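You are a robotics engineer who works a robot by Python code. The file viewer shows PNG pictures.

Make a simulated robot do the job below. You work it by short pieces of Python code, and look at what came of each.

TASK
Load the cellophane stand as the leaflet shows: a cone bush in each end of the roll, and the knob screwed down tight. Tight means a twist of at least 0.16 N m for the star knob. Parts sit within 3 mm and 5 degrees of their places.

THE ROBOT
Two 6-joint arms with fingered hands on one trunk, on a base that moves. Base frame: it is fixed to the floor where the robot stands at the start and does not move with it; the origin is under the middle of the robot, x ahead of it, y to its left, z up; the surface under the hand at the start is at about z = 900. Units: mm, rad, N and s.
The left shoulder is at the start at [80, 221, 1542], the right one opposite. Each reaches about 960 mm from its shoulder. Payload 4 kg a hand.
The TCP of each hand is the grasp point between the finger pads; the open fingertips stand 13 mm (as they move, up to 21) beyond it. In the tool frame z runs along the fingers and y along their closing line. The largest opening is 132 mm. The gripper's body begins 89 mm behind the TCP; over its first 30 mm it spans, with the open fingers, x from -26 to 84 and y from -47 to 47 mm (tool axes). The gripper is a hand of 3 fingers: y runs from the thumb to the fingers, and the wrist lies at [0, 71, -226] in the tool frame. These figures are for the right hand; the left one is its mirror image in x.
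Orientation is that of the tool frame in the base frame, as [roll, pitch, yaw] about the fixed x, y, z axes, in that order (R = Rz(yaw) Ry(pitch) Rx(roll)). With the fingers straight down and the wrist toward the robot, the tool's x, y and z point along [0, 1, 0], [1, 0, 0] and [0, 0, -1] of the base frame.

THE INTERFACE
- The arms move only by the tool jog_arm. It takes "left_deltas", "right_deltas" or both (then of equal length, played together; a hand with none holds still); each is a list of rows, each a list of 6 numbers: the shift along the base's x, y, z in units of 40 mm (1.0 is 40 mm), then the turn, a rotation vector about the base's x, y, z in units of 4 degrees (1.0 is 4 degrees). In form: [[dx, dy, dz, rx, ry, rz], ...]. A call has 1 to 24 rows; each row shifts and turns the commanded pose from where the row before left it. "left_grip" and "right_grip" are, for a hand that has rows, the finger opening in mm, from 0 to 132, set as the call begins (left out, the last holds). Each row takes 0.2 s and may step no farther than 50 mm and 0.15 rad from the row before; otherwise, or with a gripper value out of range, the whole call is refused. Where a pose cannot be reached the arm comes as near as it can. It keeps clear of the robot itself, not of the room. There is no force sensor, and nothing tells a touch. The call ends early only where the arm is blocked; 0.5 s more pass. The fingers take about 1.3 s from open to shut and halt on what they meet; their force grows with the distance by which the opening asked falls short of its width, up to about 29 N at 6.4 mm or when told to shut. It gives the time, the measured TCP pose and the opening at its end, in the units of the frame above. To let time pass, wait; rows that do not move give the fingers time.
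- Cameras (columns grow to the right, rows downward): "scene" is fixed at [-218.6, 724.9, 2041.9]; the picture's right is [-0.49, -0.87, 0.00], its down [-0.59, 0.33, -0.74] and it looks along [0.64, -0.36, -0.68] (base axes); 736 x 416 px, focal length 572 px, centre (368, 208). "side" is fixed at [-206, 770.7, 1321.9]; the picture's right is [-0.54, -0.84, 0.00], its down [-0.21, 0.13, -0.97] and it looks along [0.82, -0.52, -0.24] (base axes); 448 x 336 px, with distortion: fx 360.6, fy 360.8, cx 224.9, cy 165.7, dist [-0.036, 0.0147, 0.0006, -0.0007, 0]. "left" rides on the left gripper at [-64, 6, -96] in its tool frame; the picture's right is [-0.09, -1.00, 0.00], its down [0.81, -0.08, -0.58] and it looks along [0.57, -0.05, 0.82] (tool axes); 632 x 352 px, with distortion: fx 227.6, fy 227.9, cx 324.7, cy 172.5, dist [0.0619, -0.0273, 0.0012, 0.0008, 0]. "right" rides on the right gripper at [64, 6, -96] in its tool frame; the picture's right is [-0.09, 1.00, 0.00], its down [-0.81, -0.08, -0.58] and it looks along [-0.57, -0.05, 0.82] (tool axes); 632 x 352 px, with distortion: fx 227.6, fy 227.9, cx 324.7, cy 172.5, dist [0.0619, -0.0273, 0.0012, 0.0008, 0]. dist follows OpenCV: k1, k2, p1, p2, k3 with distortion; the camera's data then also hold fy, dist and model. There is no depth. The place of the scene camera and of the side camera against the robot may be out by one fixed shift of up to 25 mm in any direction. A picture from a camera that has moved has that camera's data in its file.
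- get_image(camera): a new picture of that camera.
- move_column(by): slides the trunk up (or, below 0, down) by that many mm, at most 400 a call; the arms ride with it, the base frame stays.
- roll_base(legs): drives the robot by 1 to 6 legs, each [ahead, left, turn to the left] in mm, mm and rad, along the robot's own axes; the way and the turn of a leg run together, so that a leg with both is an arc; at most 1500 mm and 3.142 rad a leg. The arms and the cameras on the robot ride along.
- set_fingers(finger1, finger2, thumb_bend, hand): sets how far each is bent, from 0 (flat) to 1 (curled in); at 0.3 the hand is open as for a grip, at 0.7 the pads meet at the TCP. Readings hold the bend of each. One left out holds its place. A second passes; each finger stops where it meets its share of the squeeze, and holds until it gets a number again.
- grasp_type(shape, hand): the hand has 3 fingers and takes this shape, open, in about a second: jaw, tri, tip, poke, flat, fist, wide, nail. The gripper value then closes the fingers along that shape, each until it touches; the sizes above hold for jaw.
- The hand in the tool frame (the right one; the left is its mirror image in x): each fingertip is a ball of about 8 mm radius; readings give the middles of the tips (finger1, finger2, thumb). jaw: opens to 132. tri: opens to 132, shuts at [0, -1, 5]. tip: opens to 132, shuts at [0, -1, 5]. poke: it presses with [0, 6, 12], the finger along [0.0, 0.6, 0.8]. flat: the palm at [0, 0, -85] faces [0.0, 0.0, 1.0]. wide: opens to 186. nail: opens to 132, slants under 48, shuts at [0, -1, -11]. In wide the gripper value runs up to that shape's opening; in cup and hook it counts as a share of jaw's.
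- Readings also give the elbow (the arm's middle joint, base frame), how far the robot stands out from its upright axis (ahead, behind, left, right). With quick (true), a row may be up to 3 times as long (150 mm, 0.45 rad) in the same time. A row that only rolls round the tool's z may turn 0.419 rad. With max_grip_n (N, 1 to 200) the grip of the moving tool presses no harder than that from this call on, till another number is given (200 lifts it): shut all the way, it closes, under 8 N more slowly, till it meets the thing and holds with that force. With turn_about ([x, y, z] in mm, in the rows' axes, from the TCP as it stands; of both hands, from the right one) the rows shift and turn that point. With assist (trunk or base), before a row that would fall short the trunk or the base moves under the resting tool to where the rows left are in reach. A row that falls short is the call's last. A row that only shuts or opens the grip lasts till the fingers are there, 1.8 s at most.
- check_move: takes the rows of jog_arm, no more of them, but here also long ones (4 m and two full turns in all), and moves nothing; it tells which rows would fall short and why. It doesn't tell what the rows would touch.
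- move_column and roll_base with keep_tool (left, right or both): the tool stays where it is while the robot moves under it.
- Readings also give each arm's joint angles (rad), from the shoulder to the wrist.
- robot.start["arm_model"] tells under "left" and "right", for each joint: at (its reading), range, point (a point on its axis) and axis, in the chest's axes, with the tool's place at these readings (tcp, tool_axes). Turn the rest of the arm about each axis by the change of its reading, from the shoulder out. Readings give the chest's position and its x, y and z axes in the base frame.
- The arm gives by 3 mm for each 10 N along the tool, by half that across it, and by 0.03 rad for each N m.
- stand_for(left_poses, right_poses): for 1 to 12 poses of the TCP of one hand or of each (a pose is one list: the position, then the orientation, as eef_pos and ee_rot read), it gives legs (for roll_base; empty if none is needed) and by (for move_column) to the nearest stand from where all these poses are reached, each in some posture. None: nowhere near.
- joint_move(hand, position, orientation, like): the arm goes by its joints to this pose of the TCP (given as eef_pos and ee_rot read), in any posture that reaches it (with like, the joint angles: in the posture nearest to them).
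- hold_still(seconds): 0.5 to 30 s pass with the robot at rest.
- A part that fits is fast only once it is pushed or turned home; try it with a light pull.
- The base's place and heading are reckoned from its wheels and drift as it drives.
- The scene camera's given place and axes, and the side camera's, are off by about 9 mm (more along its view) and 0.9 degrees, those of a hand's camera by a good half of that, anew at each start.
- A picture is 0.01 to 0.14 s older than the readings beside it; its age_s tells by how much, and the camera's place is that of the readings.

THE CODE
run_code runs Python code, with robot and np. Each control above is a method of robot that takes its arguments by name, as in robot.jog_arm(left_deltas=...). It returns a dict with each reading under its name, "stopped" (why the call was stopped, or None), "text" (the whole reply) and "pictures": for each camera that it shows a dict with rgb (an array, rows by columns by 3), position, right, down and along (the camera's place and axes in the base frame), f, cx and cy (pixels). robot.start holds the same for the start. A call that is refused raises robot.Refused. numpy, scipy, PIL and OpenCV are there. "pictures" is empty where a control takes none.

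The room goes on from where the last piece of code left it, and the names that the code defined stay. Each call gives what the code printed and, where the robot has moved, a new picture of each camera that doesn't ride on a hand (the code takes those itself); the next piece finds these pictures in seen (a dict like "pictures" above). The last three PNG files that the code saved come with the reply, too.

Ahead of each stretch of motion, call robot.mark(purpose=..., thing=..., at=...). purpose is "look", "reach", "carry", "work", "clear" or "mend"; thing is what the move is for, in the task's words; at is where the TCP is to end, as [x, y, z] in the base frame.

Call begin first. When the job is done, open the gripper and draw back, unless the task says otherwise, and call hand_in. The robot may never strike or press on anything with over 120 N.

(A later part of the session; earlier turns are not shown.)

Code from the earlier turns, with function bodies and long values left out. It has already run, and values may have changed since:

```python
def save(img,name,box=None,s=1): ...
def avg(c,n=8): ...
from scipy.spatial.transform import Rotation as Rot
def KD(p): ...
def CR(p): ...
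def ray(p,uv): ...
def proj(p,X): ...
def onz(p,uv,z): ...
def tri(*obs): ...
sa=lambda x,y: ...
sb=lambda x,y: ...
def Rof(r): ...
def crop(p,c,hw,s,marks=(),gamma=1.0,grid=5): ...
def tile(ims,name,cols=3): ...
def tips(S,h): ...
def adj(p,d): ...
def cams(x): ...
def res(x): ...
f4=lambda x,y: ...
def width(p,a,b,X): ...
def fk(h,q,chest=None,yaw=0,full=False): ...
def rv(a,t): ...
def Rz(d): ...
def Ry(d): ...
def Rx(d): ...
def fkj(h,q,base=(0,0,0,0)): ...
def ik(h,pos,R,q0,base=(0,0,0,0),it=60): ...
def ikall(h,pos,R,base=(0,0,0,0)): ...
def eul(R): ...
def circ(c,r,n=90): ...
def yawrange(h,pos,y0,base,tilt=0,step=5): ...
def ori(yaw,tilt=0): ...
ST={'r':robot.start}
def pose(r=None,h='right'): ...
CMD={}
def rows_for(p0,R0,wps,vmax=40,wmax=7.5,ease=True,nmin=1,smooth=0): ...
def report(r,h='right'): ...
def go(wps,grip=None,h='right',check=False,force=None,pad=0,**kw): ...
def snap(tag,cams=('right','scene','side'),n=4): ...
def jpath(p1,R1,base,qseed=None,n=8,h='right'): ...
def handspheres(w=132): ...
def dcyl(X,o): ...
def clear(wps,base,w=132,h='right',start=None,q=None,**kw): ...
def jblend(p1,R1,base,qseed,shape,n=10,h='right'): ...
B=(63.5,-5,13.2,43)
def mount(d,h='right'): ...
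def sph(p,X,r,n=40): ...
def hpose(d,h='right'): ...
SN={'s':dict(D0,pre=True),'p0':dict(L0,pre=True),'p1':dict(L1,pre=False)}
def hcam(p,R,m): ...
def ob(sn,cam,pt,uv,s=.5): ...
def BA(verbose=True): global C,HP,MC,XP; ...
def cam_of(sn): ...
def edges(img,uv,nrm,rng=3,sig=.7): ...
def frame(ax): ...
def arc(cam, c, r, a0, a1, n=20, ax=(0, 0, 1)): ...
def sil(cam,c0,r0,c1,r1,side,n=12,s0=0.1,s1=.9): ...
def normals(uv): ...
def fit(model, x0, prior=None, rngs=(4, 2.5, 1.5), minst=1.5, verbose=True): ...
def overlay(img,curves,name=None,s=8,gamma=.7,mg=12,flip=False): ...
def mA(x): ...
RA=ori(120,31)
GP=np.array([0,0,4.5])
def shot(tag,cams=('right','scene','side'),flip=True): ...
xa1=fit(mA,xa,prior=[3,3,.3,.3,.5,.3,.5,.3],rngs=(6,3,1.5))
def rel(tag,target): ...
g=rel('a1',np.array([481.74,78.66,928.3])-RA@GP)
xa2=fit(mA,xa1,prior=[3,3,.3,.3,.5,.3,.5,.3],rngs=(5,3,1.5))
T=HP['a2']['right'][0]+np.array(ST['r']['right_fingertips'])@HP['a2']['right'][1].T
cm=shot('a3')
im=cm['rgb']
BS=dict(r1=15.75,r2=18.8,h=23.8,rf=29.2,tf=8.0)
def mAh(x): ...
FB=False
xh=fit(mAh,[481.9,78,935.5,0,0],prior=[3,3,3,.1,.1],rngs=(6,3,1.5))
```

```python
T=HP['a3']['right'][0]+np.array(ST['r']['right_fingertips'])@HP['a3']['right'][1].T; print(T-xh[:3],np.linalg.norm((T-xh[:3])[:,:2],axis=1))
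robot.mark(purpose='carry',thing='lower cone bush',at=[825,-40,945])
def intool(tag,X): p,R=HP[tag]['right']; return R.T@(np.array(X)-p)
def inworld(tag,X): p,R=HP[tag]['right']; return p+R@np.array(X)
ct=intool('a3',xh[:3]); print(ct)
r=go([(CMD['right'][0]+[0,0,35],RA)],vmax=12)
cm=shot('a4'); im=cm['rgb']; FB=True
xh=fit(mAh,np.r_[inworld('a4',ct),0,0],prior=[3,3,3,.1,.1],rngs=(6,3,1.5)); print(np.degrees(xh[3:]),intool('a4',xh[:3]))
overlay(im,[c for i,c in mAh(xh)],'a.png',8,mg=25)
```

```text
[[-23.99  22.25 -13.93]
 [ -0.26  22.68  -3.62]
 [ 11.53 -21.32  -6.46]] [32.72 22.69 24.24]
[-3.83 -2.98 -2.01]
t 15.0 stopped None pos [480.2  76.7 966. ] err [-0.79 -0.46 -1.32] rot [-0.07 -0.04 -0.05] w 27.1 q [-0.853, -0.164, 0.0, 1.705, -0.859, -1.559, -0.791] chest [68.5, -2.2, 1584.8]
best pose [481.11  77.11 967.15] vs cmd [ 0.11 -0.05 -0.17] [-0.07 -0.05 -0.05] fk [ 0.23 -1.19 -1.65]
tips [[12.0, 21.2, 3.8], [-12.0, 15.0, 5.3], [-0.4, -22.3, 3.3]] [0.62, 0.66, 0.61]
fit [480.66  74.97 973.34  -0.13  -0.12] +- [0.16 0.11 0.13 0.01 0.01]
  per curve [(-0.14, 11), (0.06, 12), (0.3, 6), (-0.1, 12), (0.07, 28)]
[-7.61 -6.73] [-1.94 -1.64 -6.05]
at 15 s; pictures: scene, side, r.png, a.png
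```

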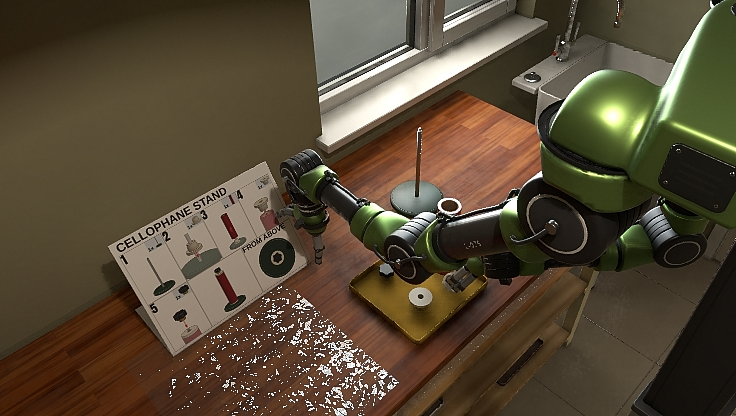

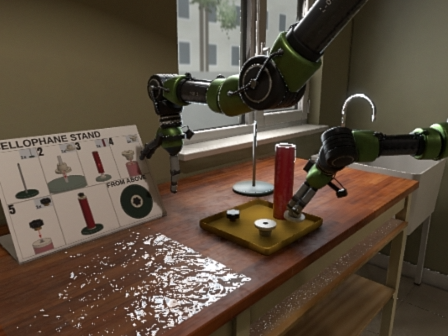

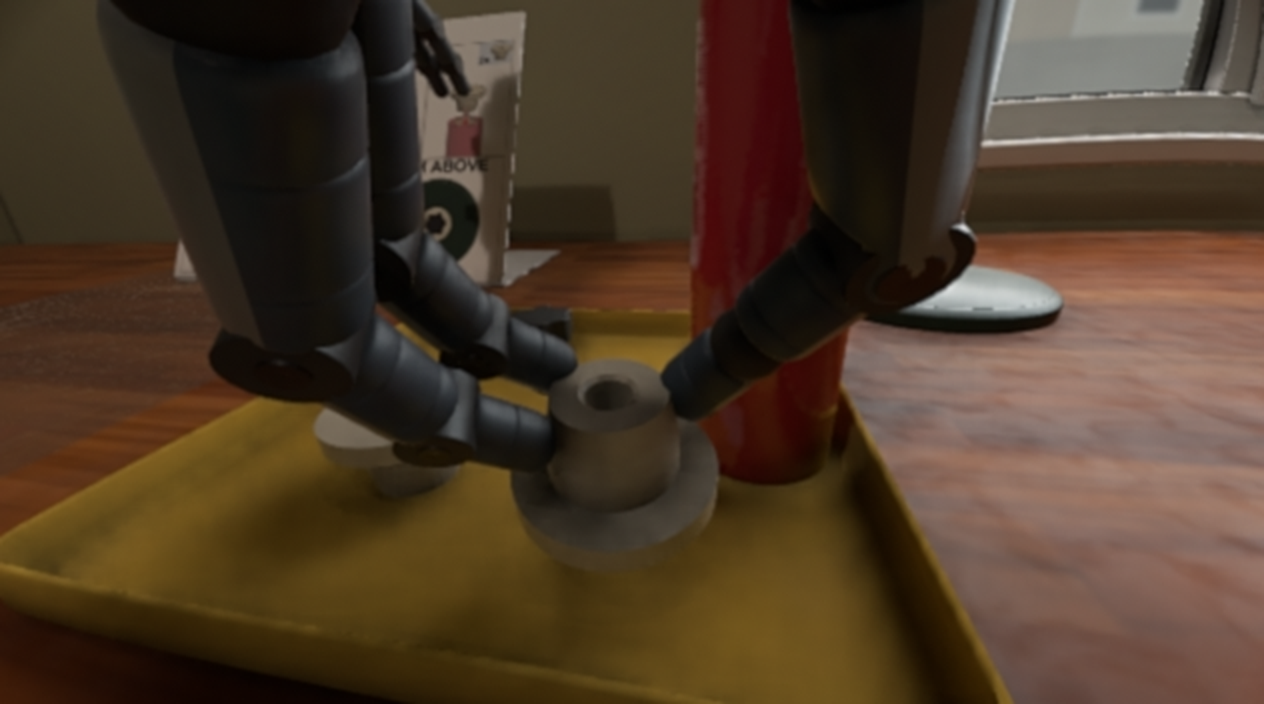

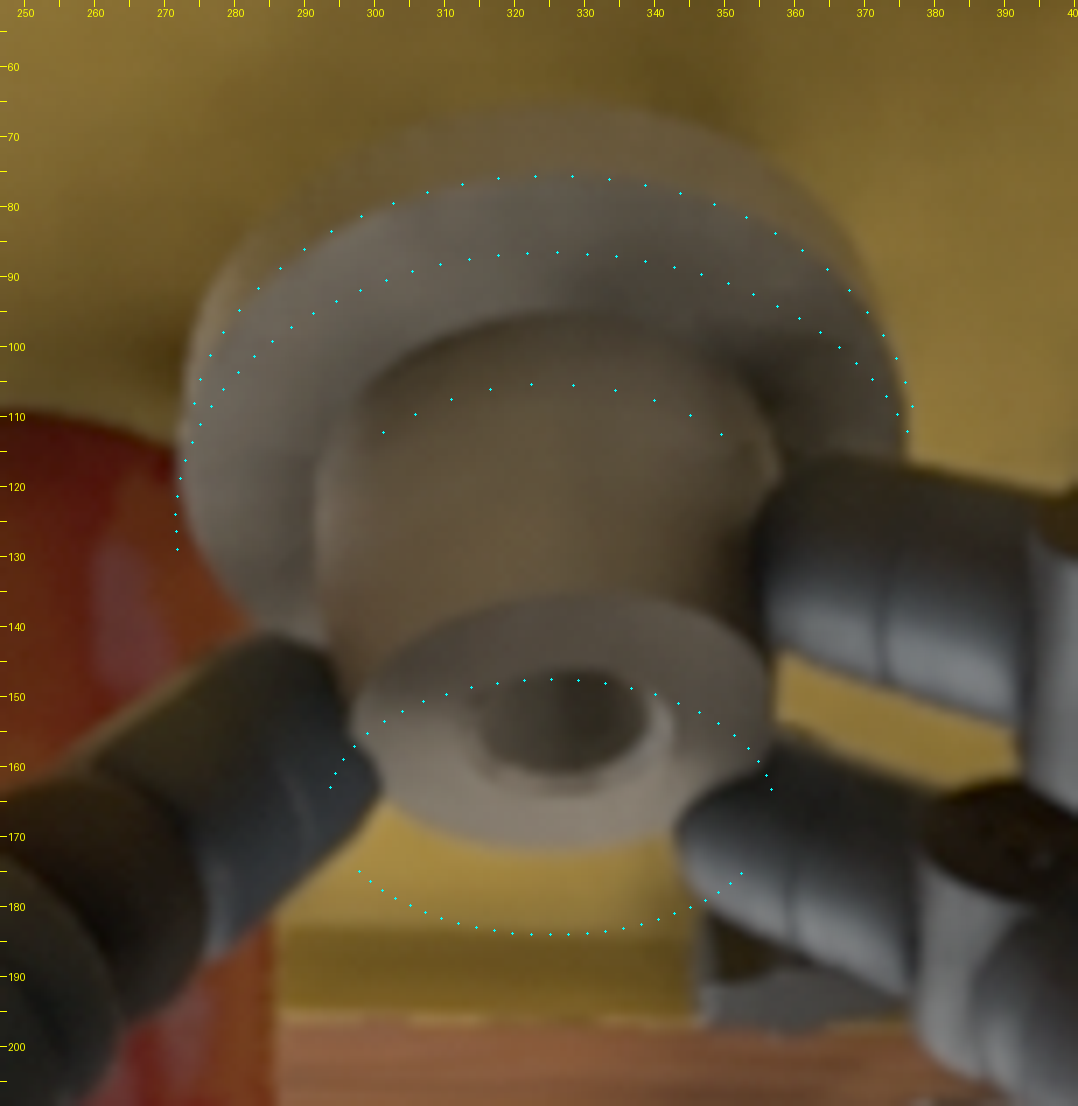

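```python
cm=shot('a5'); im=cm['rgb']; print(np.abs(im.astype(int)-SN['a4']['right']['rgb'])[60:190,260:400].mean())
def mAh(x):
    c=x[:3]; z=np.array([x[3],x[4],1.]); z/=np.linalg.norm(z); r1,r2,h,rf,tf=BS.values()
    return [(im,arc(cm,c,r1,-60,75,25,z)),(im,arc(cm,c,r1,140,210,15,z)),(im,arc(cm,c-h*z,r2,-40,40,10,z)),(im,arc(cm,c-h*z,rf,-60,85,40,z)),(im,arc(cm,c-(h+tf)*z,rf,-70,70,30,z))]
o,dd=ray(cm,(326.7,154)); c0=o+dd*119
xh=fit(mAh,np.r_[c0,-.18,-.12],prior=[3,3,3,.1,.1],rngs=(5,3,1.5)); print(np.degrees(xh[3:]),intool('a5',xh[:3]))
overlay(im,[c for i,c in mAh(xh)],'a.png',8,mg=25)
z=np.array([xh[3],xh[4],1.]); z/=np.linalg.norm(z)
T=inworld('a5',np.zeros(3))+np.array(ST['r']['right_fingertips'])@HP['a5']['right'][1].T-xh[:3]; print('height vs top',T@z,'radial',np.linalg.norm(T-np.outer(T@z,z),axis=1))
```

```text
best pose [481.11  77.11 967.15] vs cmd [ 0.11 -0.05 -0.17] [-0.07 -0.05 -0.05] fk [ 0.23 -1.19 -1.65]
tips [[12.0, 21.2, 3.8], [-12.0, 15.0, 5.3], [-0.4, -22.3, 3.3]] [0.62, 0.66, 0.61]
0.908937728937729
fit [480.98  76.7  966.02  -0.14  -0.05] +- [0.11 0.07 0.1  0.   0.  ]
  per curve [(0.1, 25), (0.09, 15), (0.29, 9), (-0.03, 38), (0.09, 29)]
[-8.18 -2.91] [ 0.85 -0.29  0.81]
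height vs top [-6.48  1.17 -2.38] radial [23.52 20.44 22.06]
at 15 s; pictures: r.png, a.png
```

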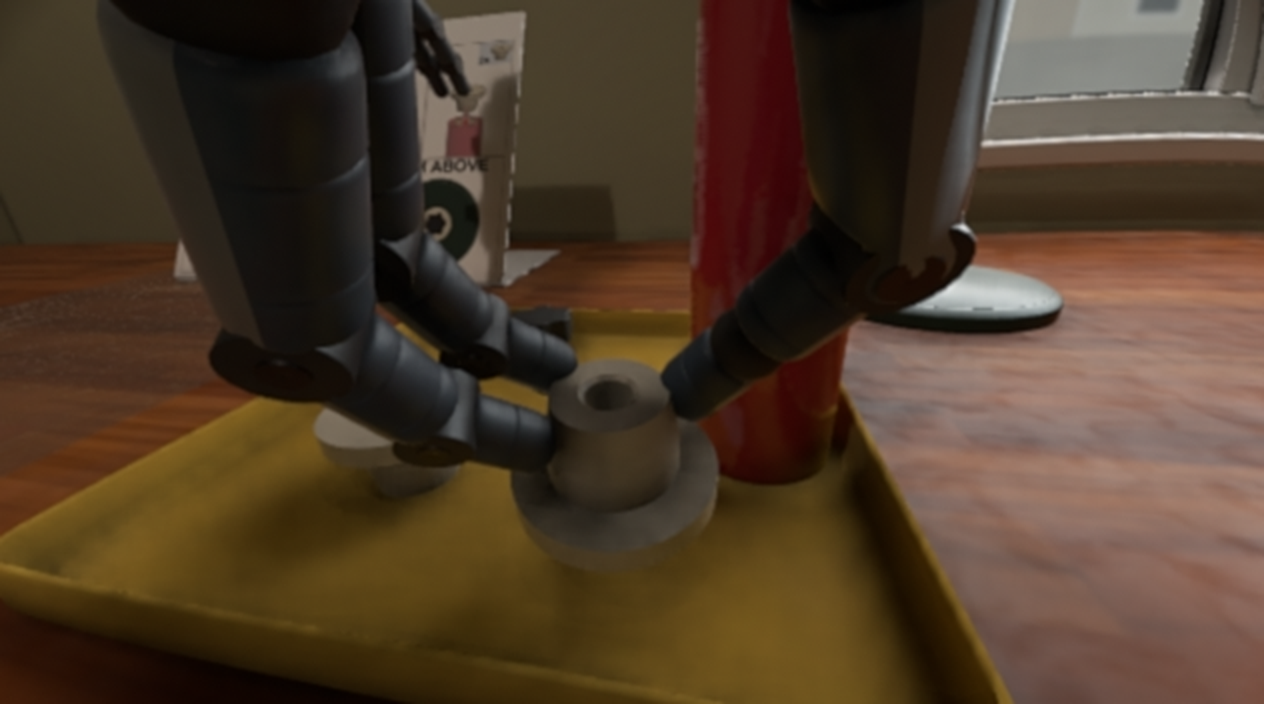

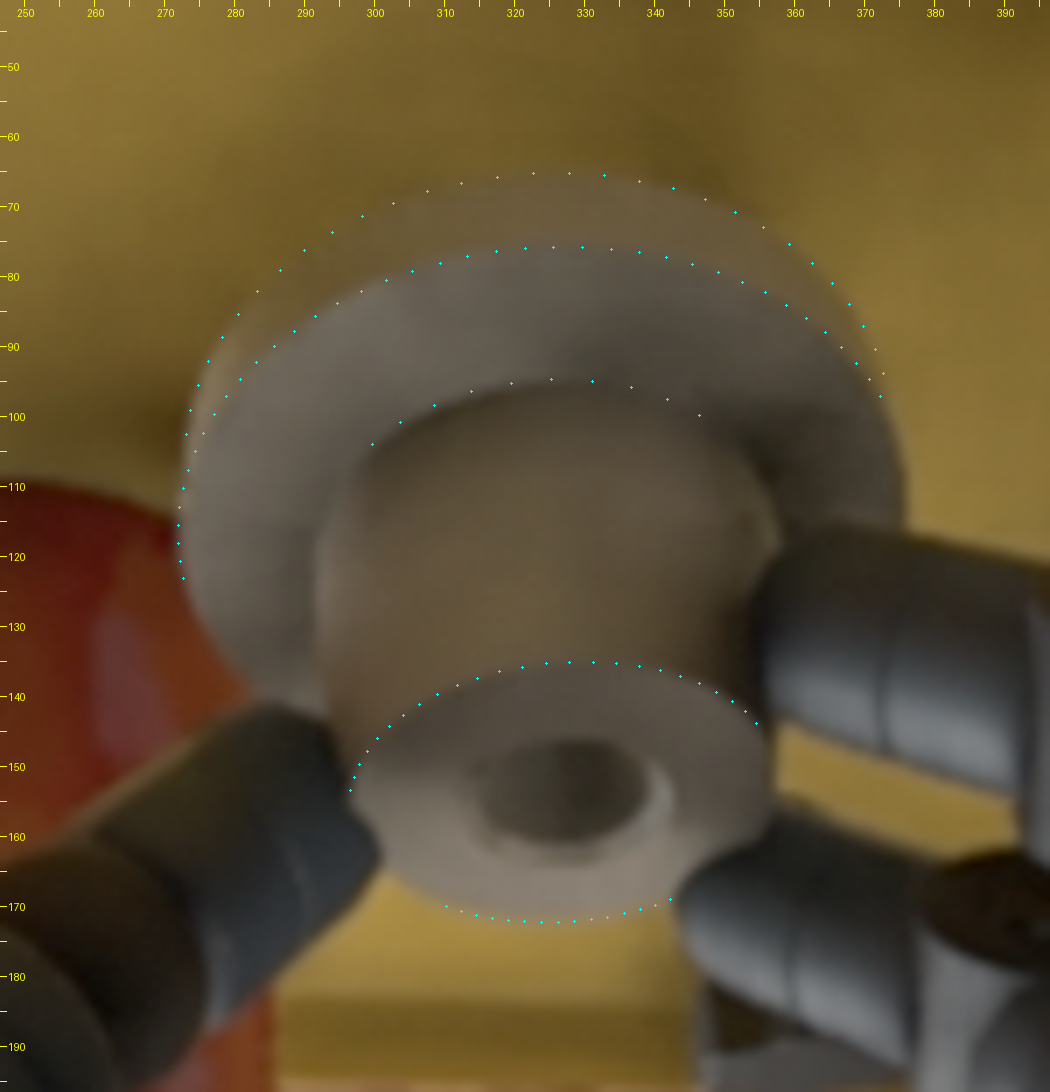

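```python
def align(a,b):
    a=np.array(a,float)/np.linalg.norm(a);b=np.array(b,float)/np.linalg.norm(b);c=np.cross(a,b);s=np.linalg.norm(c)
    return np.eye(3) if s<1e-9 else rv(c/s,np.arctan2(s,a@b))
robot.mark(purpose='mend',thing='lower cone bush',at=[483,78,937])
ct=intool('a5',xh[:3]); Q=align(z,[0,0,1]); R1=Q@CMD['right'][1]
p1=rel('a5',np.array([483,78,936.0])-Q@HP['a5']['right'][1]@ct); print(p1)
r=go([(p1,R1)],vmax=8,wmax=3)
r=go([(p1,R1)],grip=58,pad=1)
cm=shot('a6'); im=cm['rgb']
def mA3(x):
    c=x[:3]; z=np.array([0,0,1.]); r1,r2,h,rf,tf=BS.values()
    return [(im,arc(cm,c,r1,-180,180,40)),(im,arc(cm,c-h*z,r2,-60,60,15)),(im,arc(cm,c-h*z,rf,-110,110,40)),(im,sil(cm,c-h*z,r2,c,r1,1)),(im,sil(cm,c-h*z,r2,c,r1,-1))]
x3=fit(mA3,[483,78,936],rngs=(6,3,1.5)); overlay(im,[c for i,c in mA3(x3)],'a.png',8,mg=25)
```

```text
[483.17  78.52 937.26]
t 16.6 stopped None pos [482.3  79.4 936.3] err [-0.87  0.88 -0.96] rot [-0.28  0.1  -0.01] w 27.1 q [-0.791, -0.087, 0.0, 1.593, -0.761, -1.567, -0.897] chest [68.7, -2.0, 1584.8]
t 18.1 stopped None pos [482.3  79.4 936.3] err [-0.87  0.88 -0.96] rot [-0.36  0.12  0.02] w 57.2 q [-0.791, -0.087, 0.0, 1.593, -0.761, -1.567, -0.897] chest [68.6, -2.1, 1584.8]
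best pose [482.68  80.32 937.06] vs cmd [-0.49  1.81 -0.19] [-0.32  0.09  0.01] fk [-0.02  0.38 -1.47]
tips [[11.6, 37.7, 4.9], [-11.8, 36.4, 5.1], [0.2, -38.4, 4.2]] [0.53, 0.53, 0.53]
fit [482.38  79.6  935.55] +- [0.09 0.06 0.12]
  per curve [(0.3, 39), (-0.02, 11), (-0.01, 39), (-0.91, 9), (0.6, 12)]
at 18 s; pictures: scene, side, r.png, a.png
```

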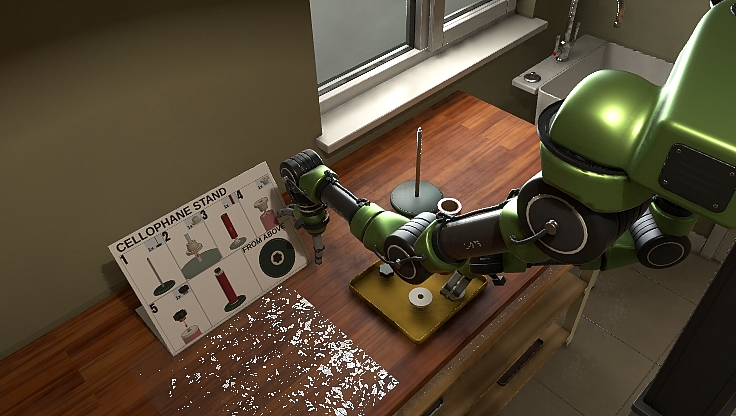

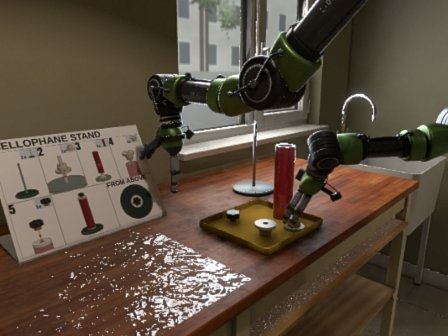

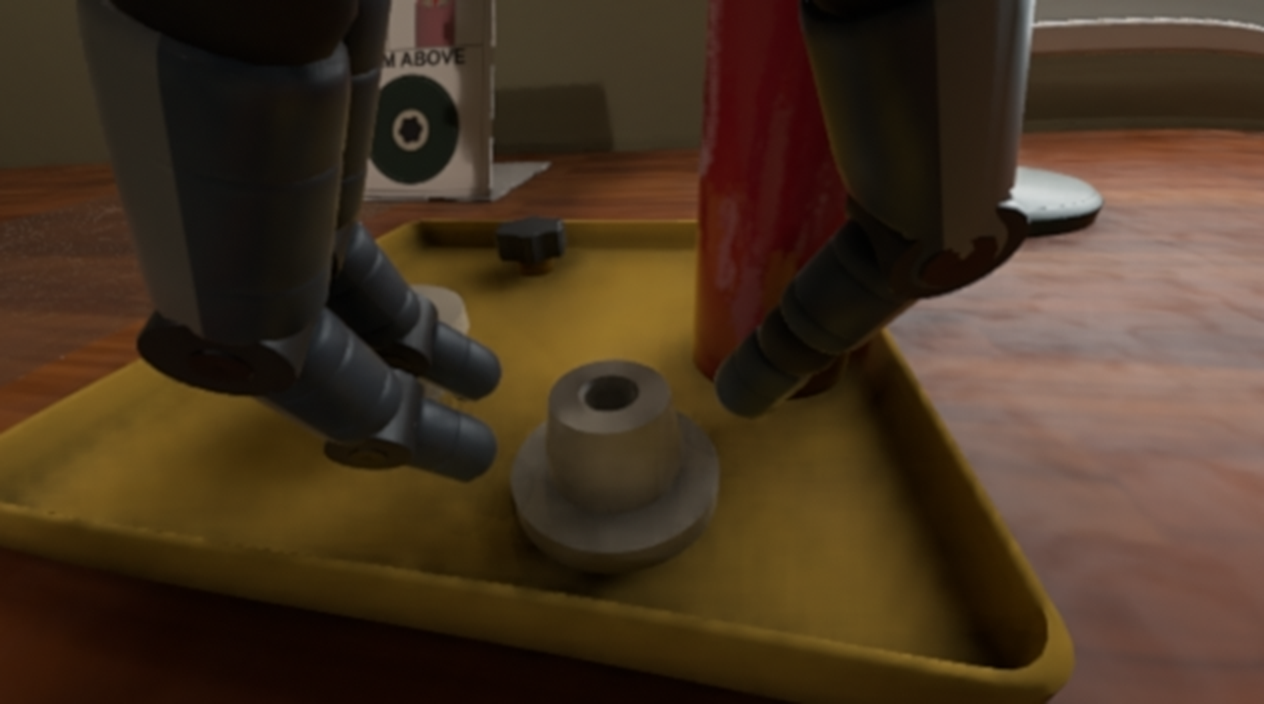

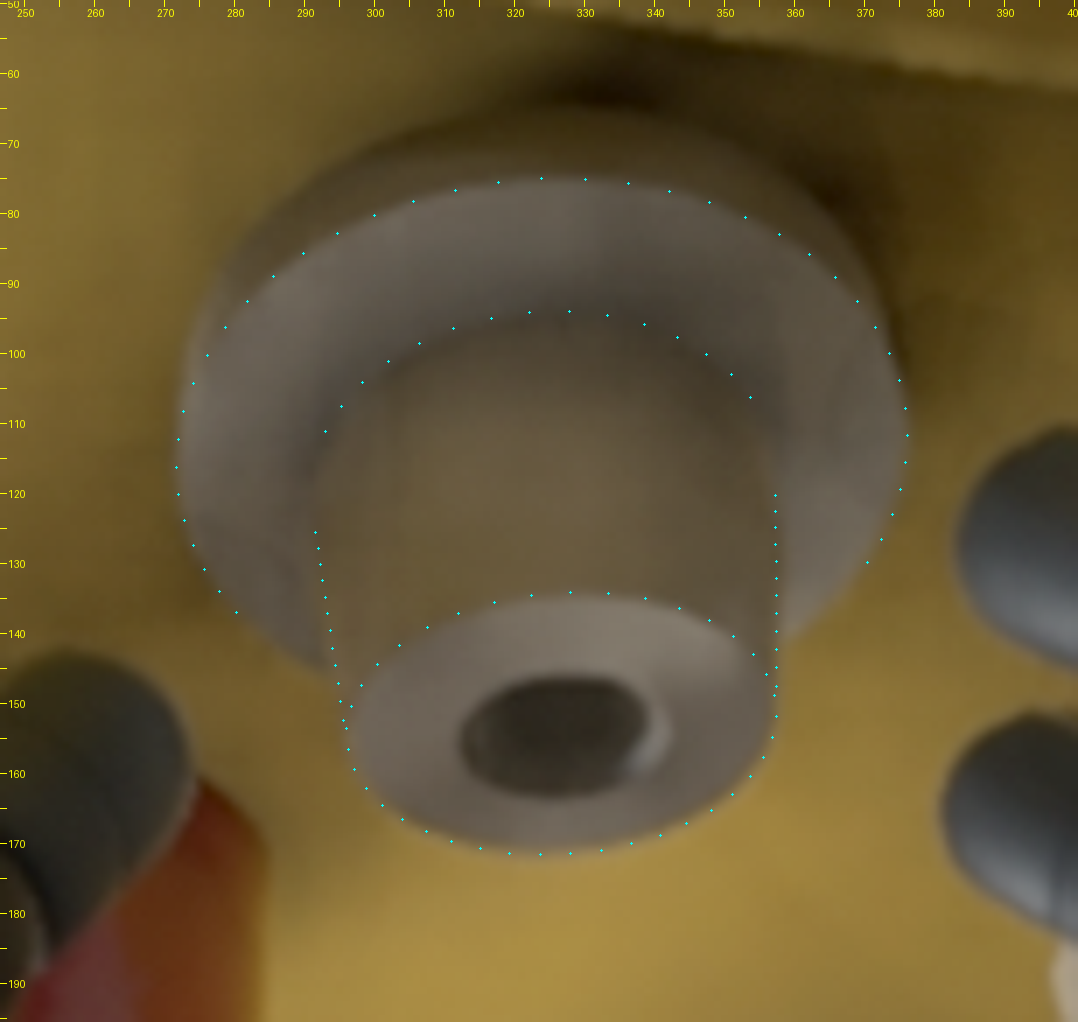

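```python
u=np.array([11.8,49,1.0]);u/=np.linalg.norm(u)
e=np.array([0,0,-1.]);e-=u*(e@u);e/=np.linalg.norm(e); f=np.cross(u,e); f*=-np.sign(f[0])
th=np.radians(35); at=np.cos(th)*e+np.sin(th)*f; print(at)
RP=align(RA@at,[0,0,1])@RA; cP=np.array([5.9,-0.3,4.2])
g=rel('a6',x3+[0,0,-23.8+12]-RP@cP); print(g,np.degrees(Rot.from_matrix(RP@CMD['right'][1].T).as_rotvec()))
print('open tips vs bush top',(np.array(ST['r']['right_fingertips'])-cP)@RP.T+[0,0,-11.8])
clear([(g,RP)],B,58)
r=go([(g,RP)],vmax=6,wmax=4)
cm=shot('a7'); im=cm['rgb']
x3=fit(mA3,x3,rngs=(6,3,1.5))
T=HP['a7']['right'][0]+np.array(ST['r']['right_fingertips'])@HP['a7']['right'][1].T; print(T-x3,(T[0]+T[2])/2-x3)
overlay(im,[c for i,c in mA3(x3)]+[sph(cm,t,8) for t in T],'a.png',8,mg=25)
```

```text
[-0.55  0.15 -0.82]
[485.42  78.44 930.7 ] [11.87 -6.43 -0.68]
open tips vs bush top [[-22.94  30.77  -9.83]
 [ -4.47  37.8    2.77]
 [ 23.29 -30.58 -14.36]]
clearance {'roll': 21, 'rod': 313, 'stand': 240, 'A': -2, 'B': 20, 'knob': 131, 'table': 10} unreached [] of 6 q end [-0.78 -0.2   0.    1.64 -0.77 -1.34 -0.69]
t 19.6 stopped None pos [484.1  79.5 928.8] err [-1.32  1.06 -1.9 ] rot [-0.21  0.28  0.18] w 57.2 q [-0.777, -0.195, 0.0, 1.634, -0.766, -1.344, -0.689] chest [68.4, -2.4, 1584.8]
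best pose [484.51  79.25 929.23] vs cmd [-0.91  0.81 -1.47] [-0.16  0.26  0.13] fk [-0.19  1.18 -1.5 ]
tips [[11.6, 37.7, 4.9], [-11.8, 36.4, 5.1], [0.2, -38.4, 4.2]] [0.53, 0.53, 0.53]
fit [482.42  78.81 935.48] +- [0.1  0.08 0.08]
  per curve [(0.19, 39), (0.23, 11), (0.1, 37), (-0.64, 9), (0.34, 11)]
[[-23.49  30.49 -11.  ]
 [ -4.98  37.59   1.5 ]
 [ 22.86 -30.77 -15.57]] [ -0.31  -0.14 -13.29]
at 20 s; pictures: scene, side, r.png, a.png
```

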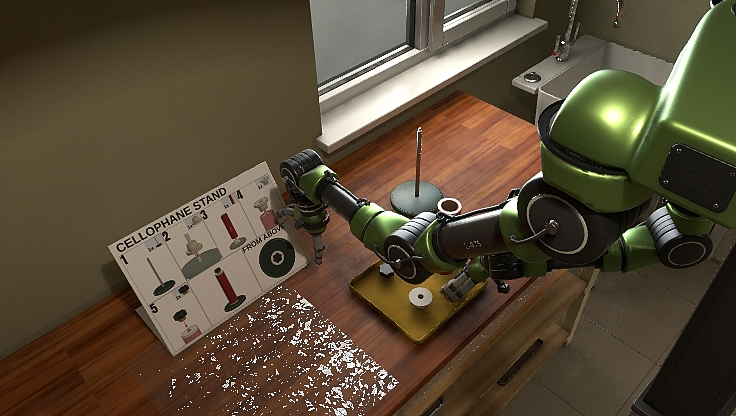

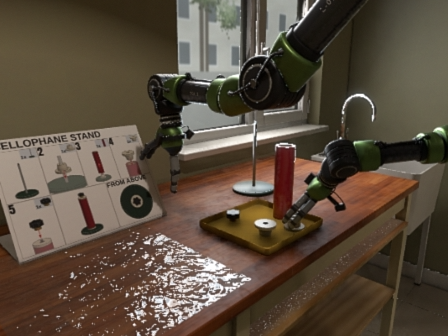

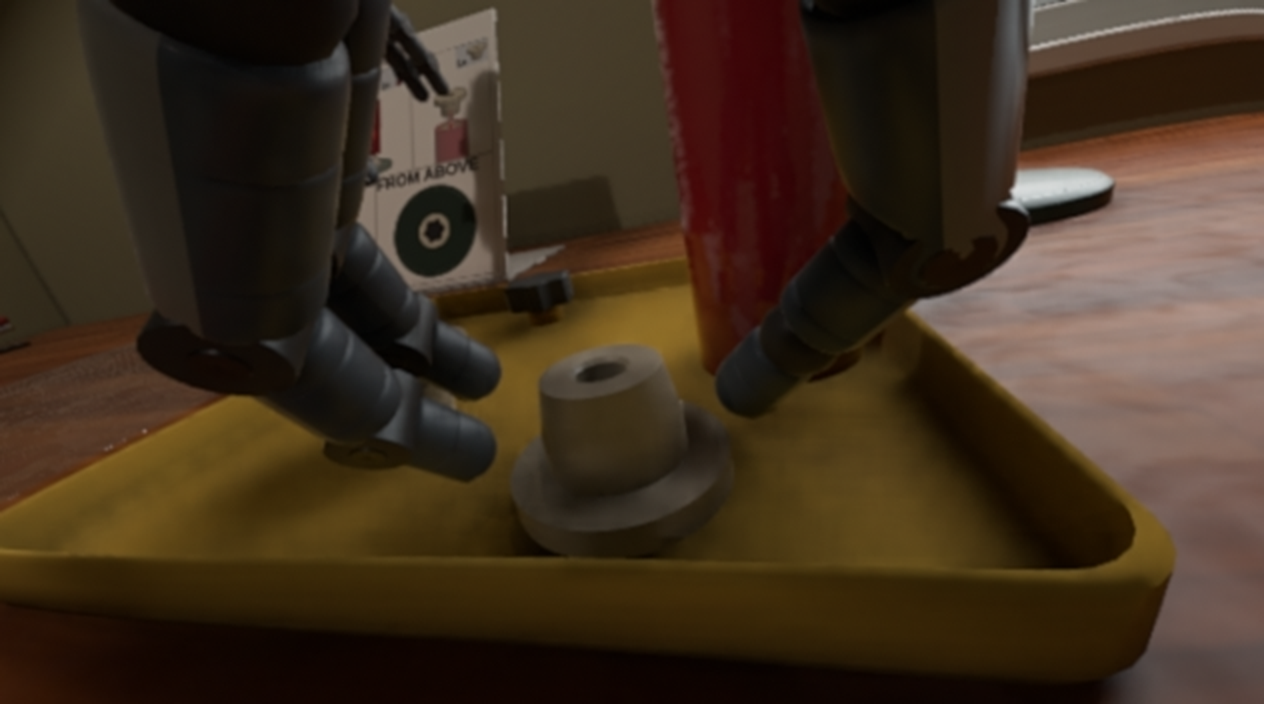

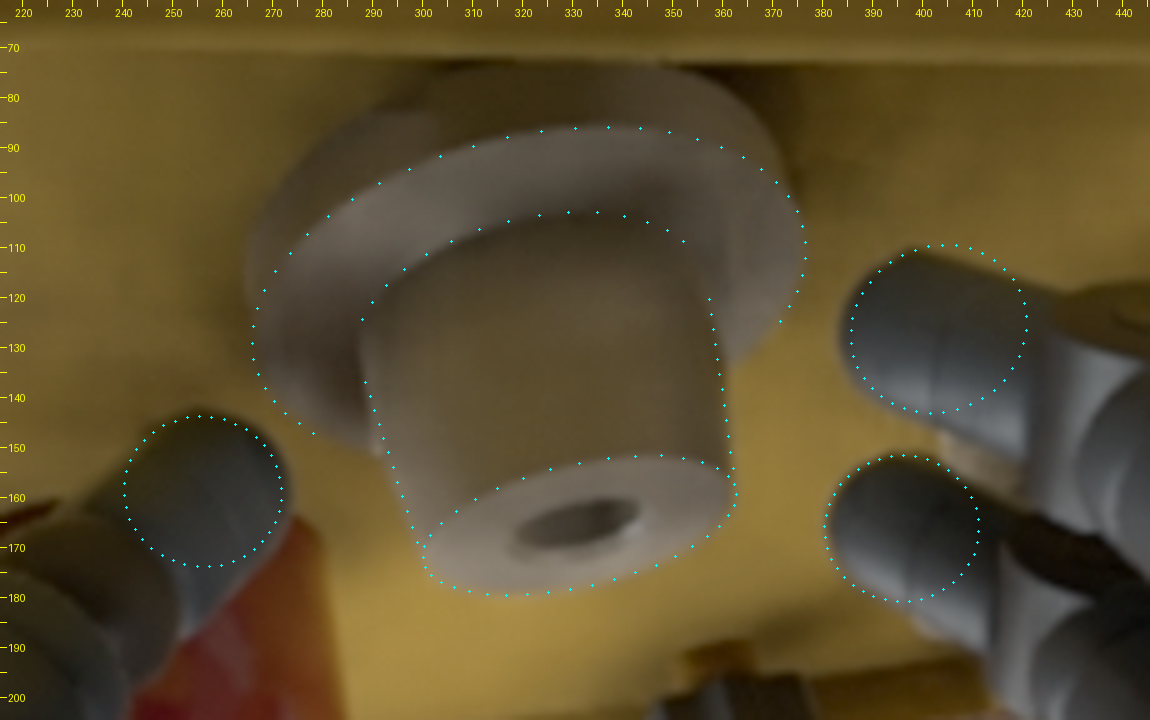

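```python
r=go([(CMD['right'][0]+[0.3,0.1,1.7],RP)])
r=robot.set_fingers(finger1=0.64,thumb_bend=0.64,hand='right'); ST['r']=r; report(r)
cm=shot('a8'); im=cm['rgb']
def mAh(x):
    c=x[:3]; z=np.array([x[3],x[4],1.]); z/=np.linalg.norm(z); r1,r2,h,rf,tf=BS.values()
    return [(im,arc(cm,c,r1,-180,180,50,z)),(im,arc(cm,c-h*z,r2,-50,50,12,z)),(im,arc(cm,c-h*z,rf,-65,85,40,z))]+([(im,arc(cm,c-(h+tf)*z,rf,-70,70,30,z))] if FB else [])
def held(tag,c0,z0,name='a.png'):
    global cm,im
    cm=cam_of(tag); im=cm['rgb']
    xh=fit(mAh,np.r_[c0,z0[0]/z0[2],z0[1]/z0[2]],prior=[3,3,3,.1,.1],rngs=(5,3,1.5)); z=np.array([xh[3],xh[4],1.]); z/=np.linalg.norm(z)
    p,R=HP[tag]['right']; T=p+np.array(SN[tag]['r']['right_fingertips'])@R.T-xh[:3]
    print('tilt',np.degrees(xh[3:]),'top in tool',intool(tag,xh[:3]),'axis in tool',(R.T@z).round(4).tolist(),'tips vs top',T@z,'radial',np.linalg.norm(T-np.outer(T@z,z),axis=1))
    overlay(im,[c for i,c in mAh(xh)],name,8,mg=25); return intool(tag,xh[:3]),R.T@z
FB=False
ct,zt=held('a8',x3,[0,0,1])
```

```text
t 20.1 stopped None pos [485.2  78.  930.6] err [-0.52 -0.54 -1.8 ] rot [-0.11  0.39  0.22] w 57.2 q [-0.771, -0.197, 0.0, 1.637, -0.766, -1.342, -0.696] chest [68.5, -2.3, 1584.8]
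t 21.5 stopped None pos [484.6  77.5 931.8] err [-1.12 -1.04 -0.6 ] rot [-0.06  0.41  0.14] w 31.4 q [-0.771, -0.197, 0.0, 1.641, -0.764, -1.342, -0.698] chest [68.3, -2.5, 1584.8]
best pose [485.89  77.72 931.56] vs cmd [ 0.17 -0.82 -0.84] [-0.07  0.34  0.12] fk [ 0.67  0.2  -1.51]
tips [[12.3, 31.5, 7.7], [-11.8, 36.4, 5.1], [-0.1, -13.7, 2.5]] [0.55, 0.53, 0.65]
fit [482.04  78.49 935.39   0.08   0.03] +- [0.2  0.14 0.15 0.01 0.01]
  per curve [(-0.0, 21), (0.48, 3), (-0.32, 12)]
tilt [4.86 1.87] top in tool [ 0.56  3.16 -4.45] axis in tool [-0.6222, 0.1369, -0.7708] tips vs top [-12.79   4.88  -7.25] radial [30.42 36.4  16.74]
at 21 s; pictures: scene, side, r.png, a.png
```

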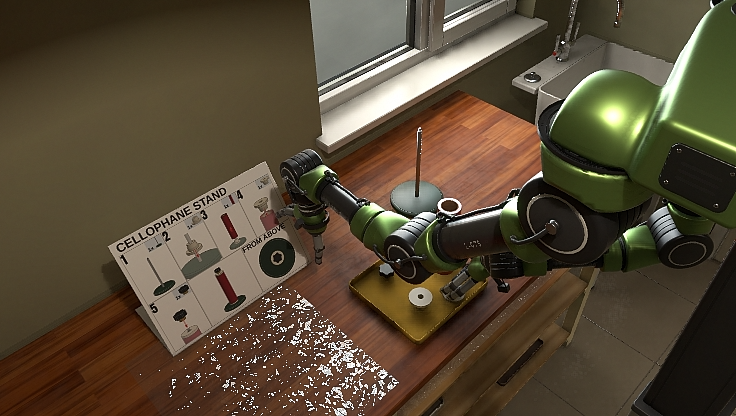

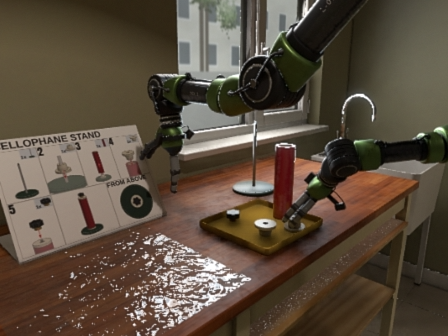

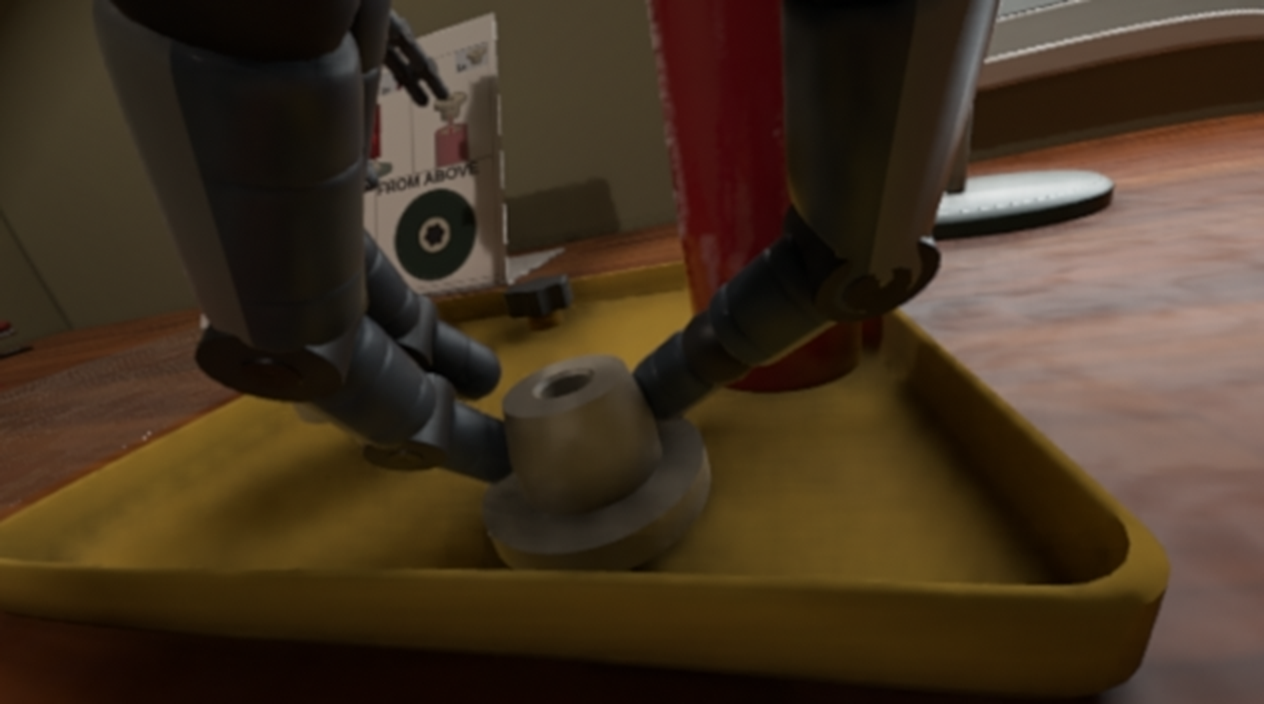

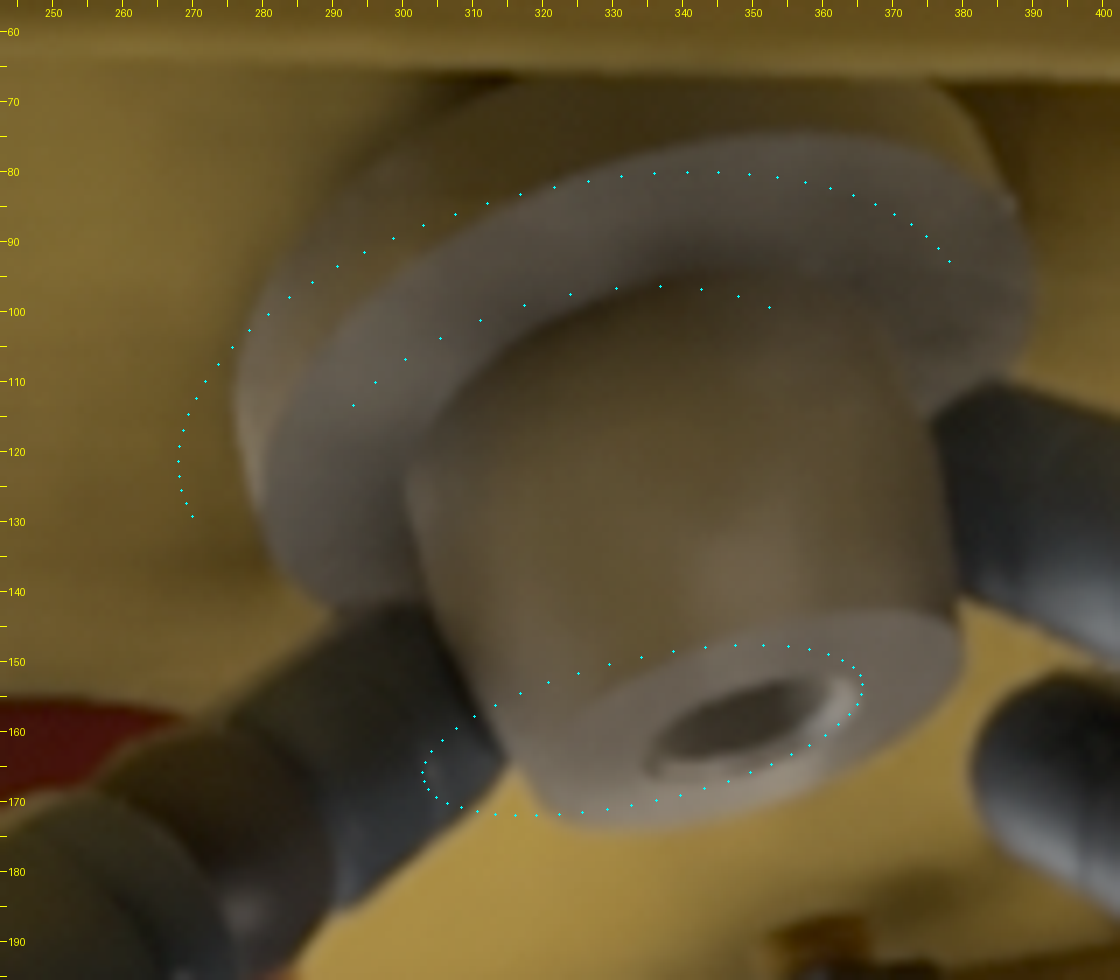

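```python
o,dd=ray(cm,(348,159)); ct,zt=held('a8',o+dd*114,[-.1,.1,1])
print(inworld('a8',ct))
tile([crop(SN[t][c],cc,hw,6,[],.7) for c,cc,hw in [('side',(262,222),(66,40)),('scene',(420,290),(75,55))] for t in ('a7','a8')],'b.png',2)
```

```text
fit [476.39  83.42 937.54  -0.02   0.06] +- [0.1  0.08 0.08 0.   0.  ]
  per curve [(0.18, 48), (0.08, 11), (-0.12, 37)]
tilt [-1.27  3.72] top in tool [ 1.97 10.51 -6.65] axis in tool [-0.5534, 0.2179, -0.8039] tips vs top [-12.68   3.82 -11.48] radial [24.34 31.36 23.28]
[476.39  83.42 937.54]
at 21 s; pictures: a.png, b.png
```

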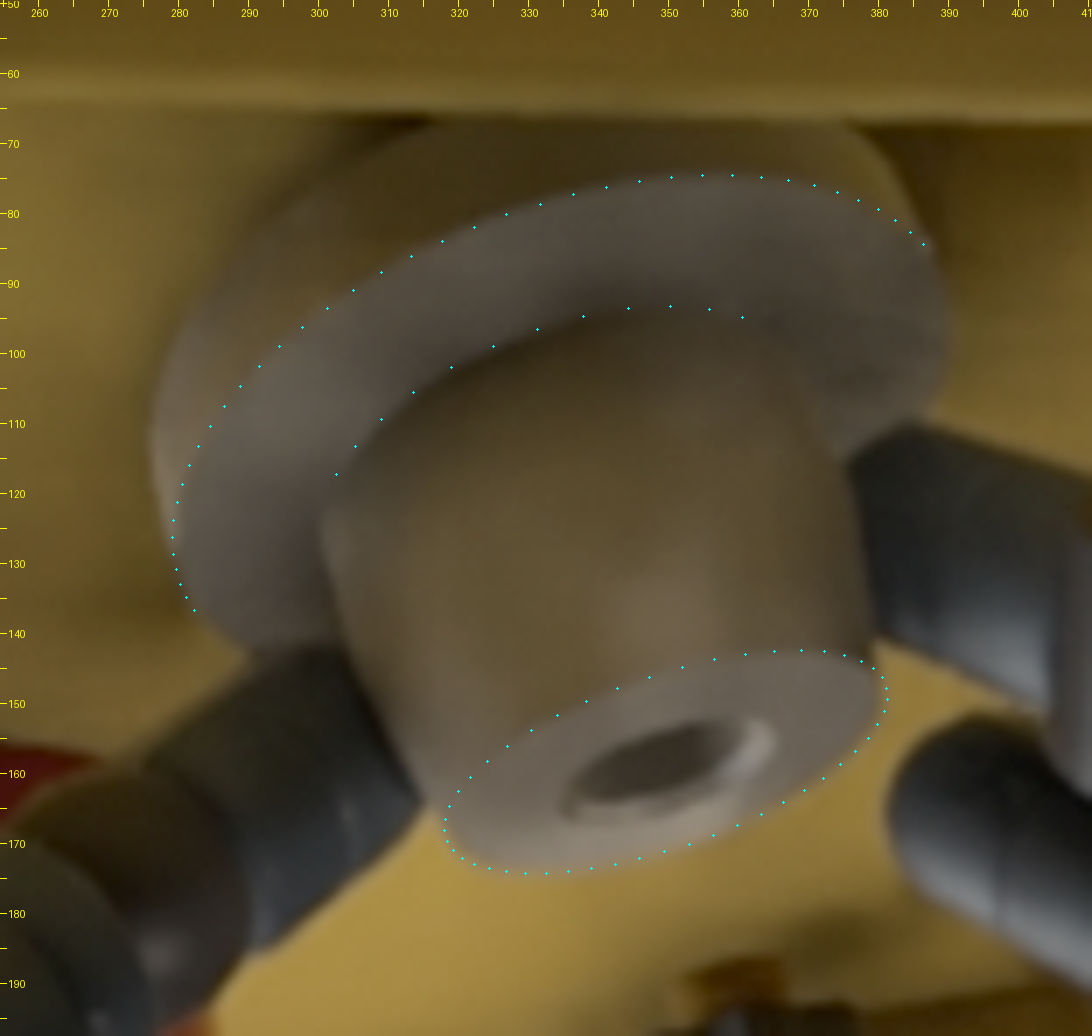

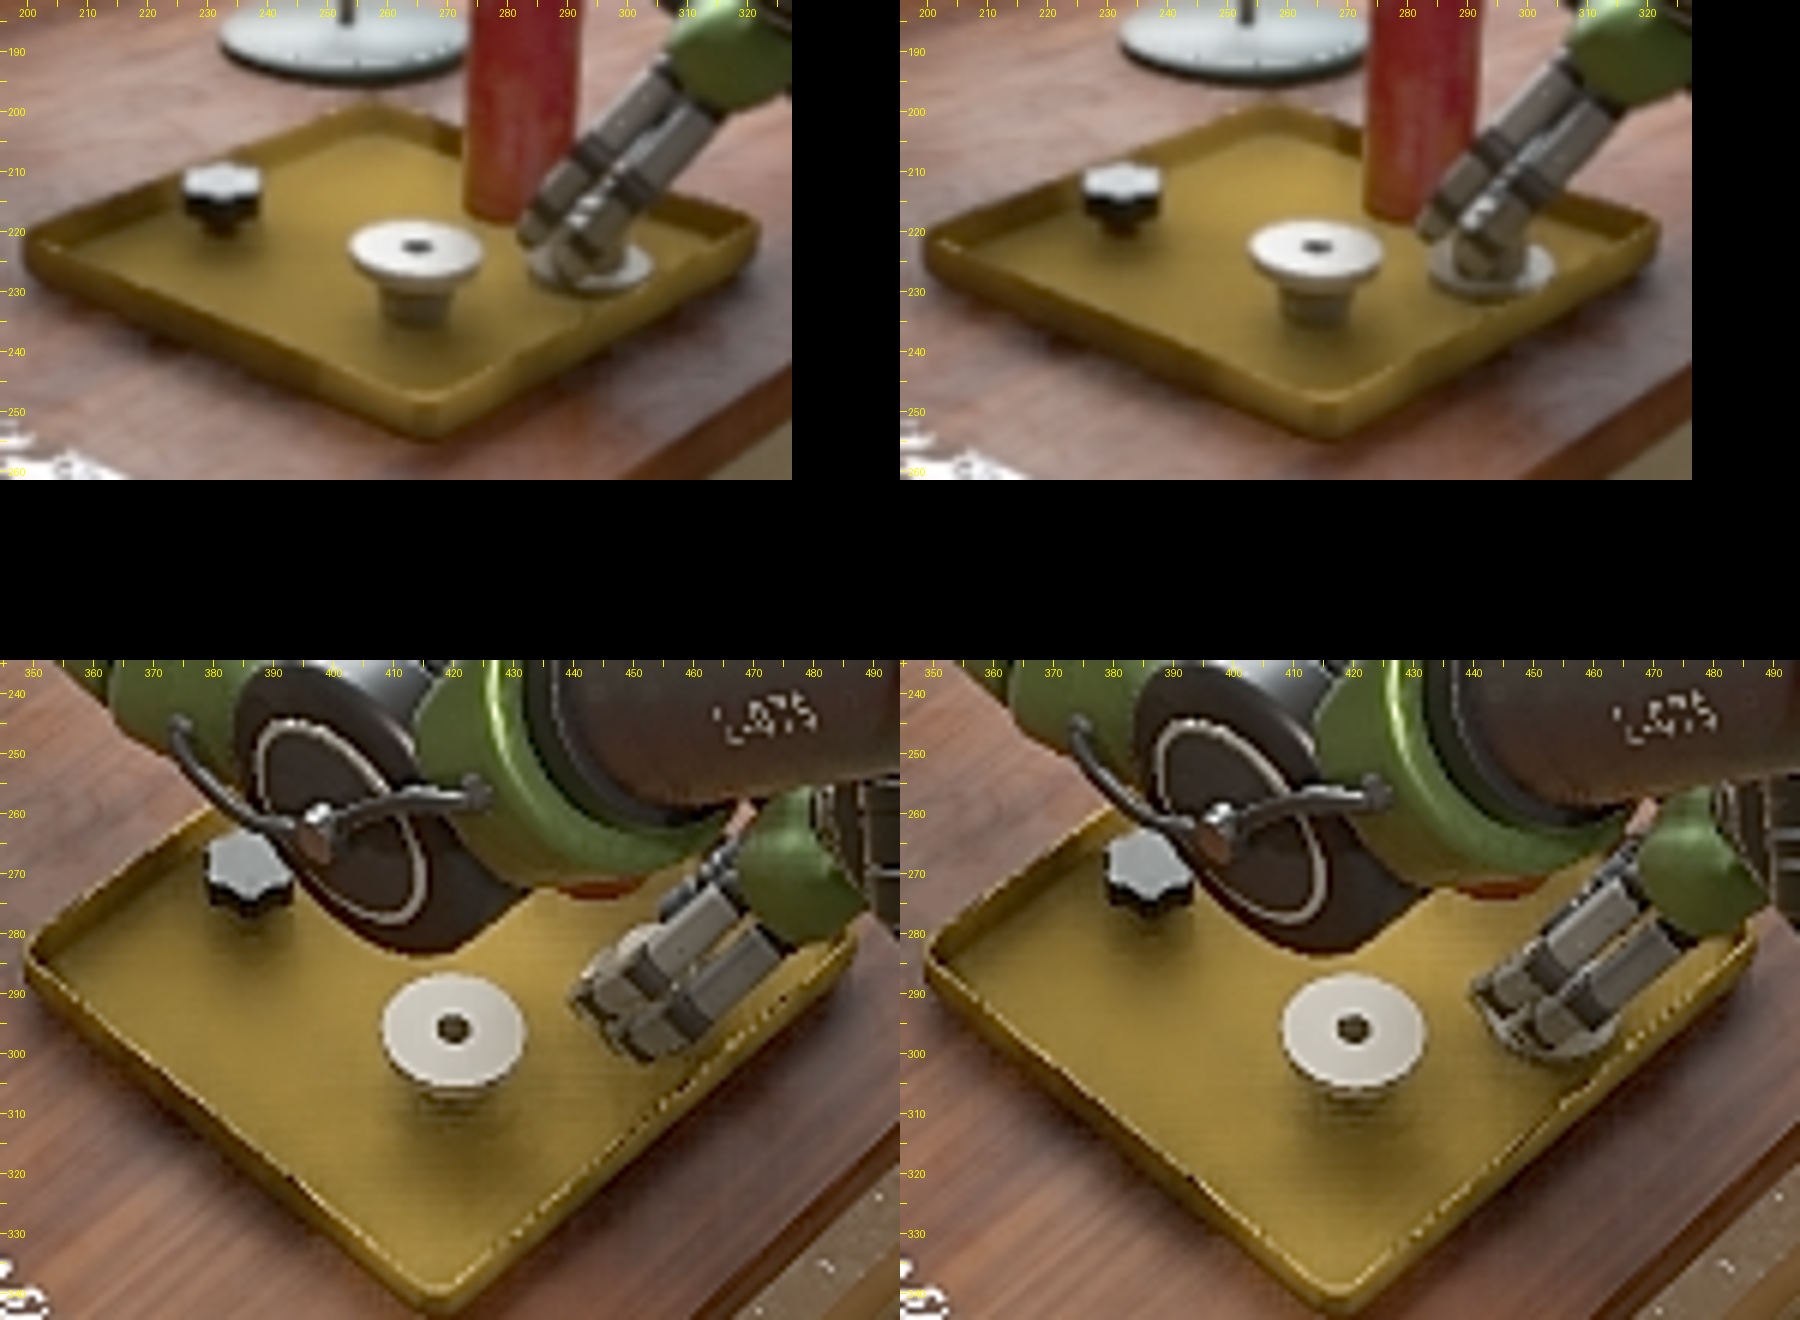

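```python
robot.mark(purpose='carry',thing='lower cone bush',at=[825,-45,945])
r=go([(CMD['right'][0]+[0,0,60],RP)],vmax=16)
cm=shot('a9'); FB=True
ct,zt=held('a9',inworld('a9',ct),HP['a9']['right'][1]@zt)
```

```text
t 23.1 stopped None pos [485.4  78.4 992.6] err [-0.32 -0.14  0.2 ] rot [-0.1   0.27  0.13] w 31.1 q [-0.773, -0.223, 0.0, 1.841, -0.745, -1.471, -0.819] chest [68.4, -2.3, 1584.8]
best pose [485.08  78.29 993.29] vs cmd [-0.65 -0.26  0.9 ] [-0.07  0.23  0.14] fk [-0.31 -0.4  -1.38]
tips [[12.4, 32.5, 8.0], [-11.8, 36.4, 5.1], [0.6, -13.6, 2.5]] [0.55, 0.53, 0.65]
fit [474.15  85.14 999.17  -0.08   0.08] +- [0.07 0.06 0.07 0.   0.  ]
  per curve [(0.07, 47), (-0.07, 8), (-0.01, 40), (-0.1, 30)]
tilt [-4.41  4.85] top in tool [ 2.68 12.19 -6.71] axis in tool [-0.518, 0.2598, -0.815] tips vs top [-11.75   4.16 -13.13] radial [24.19 30.3  24.12]
at 23 s; pictures: scene, side, r.png, a.png
```

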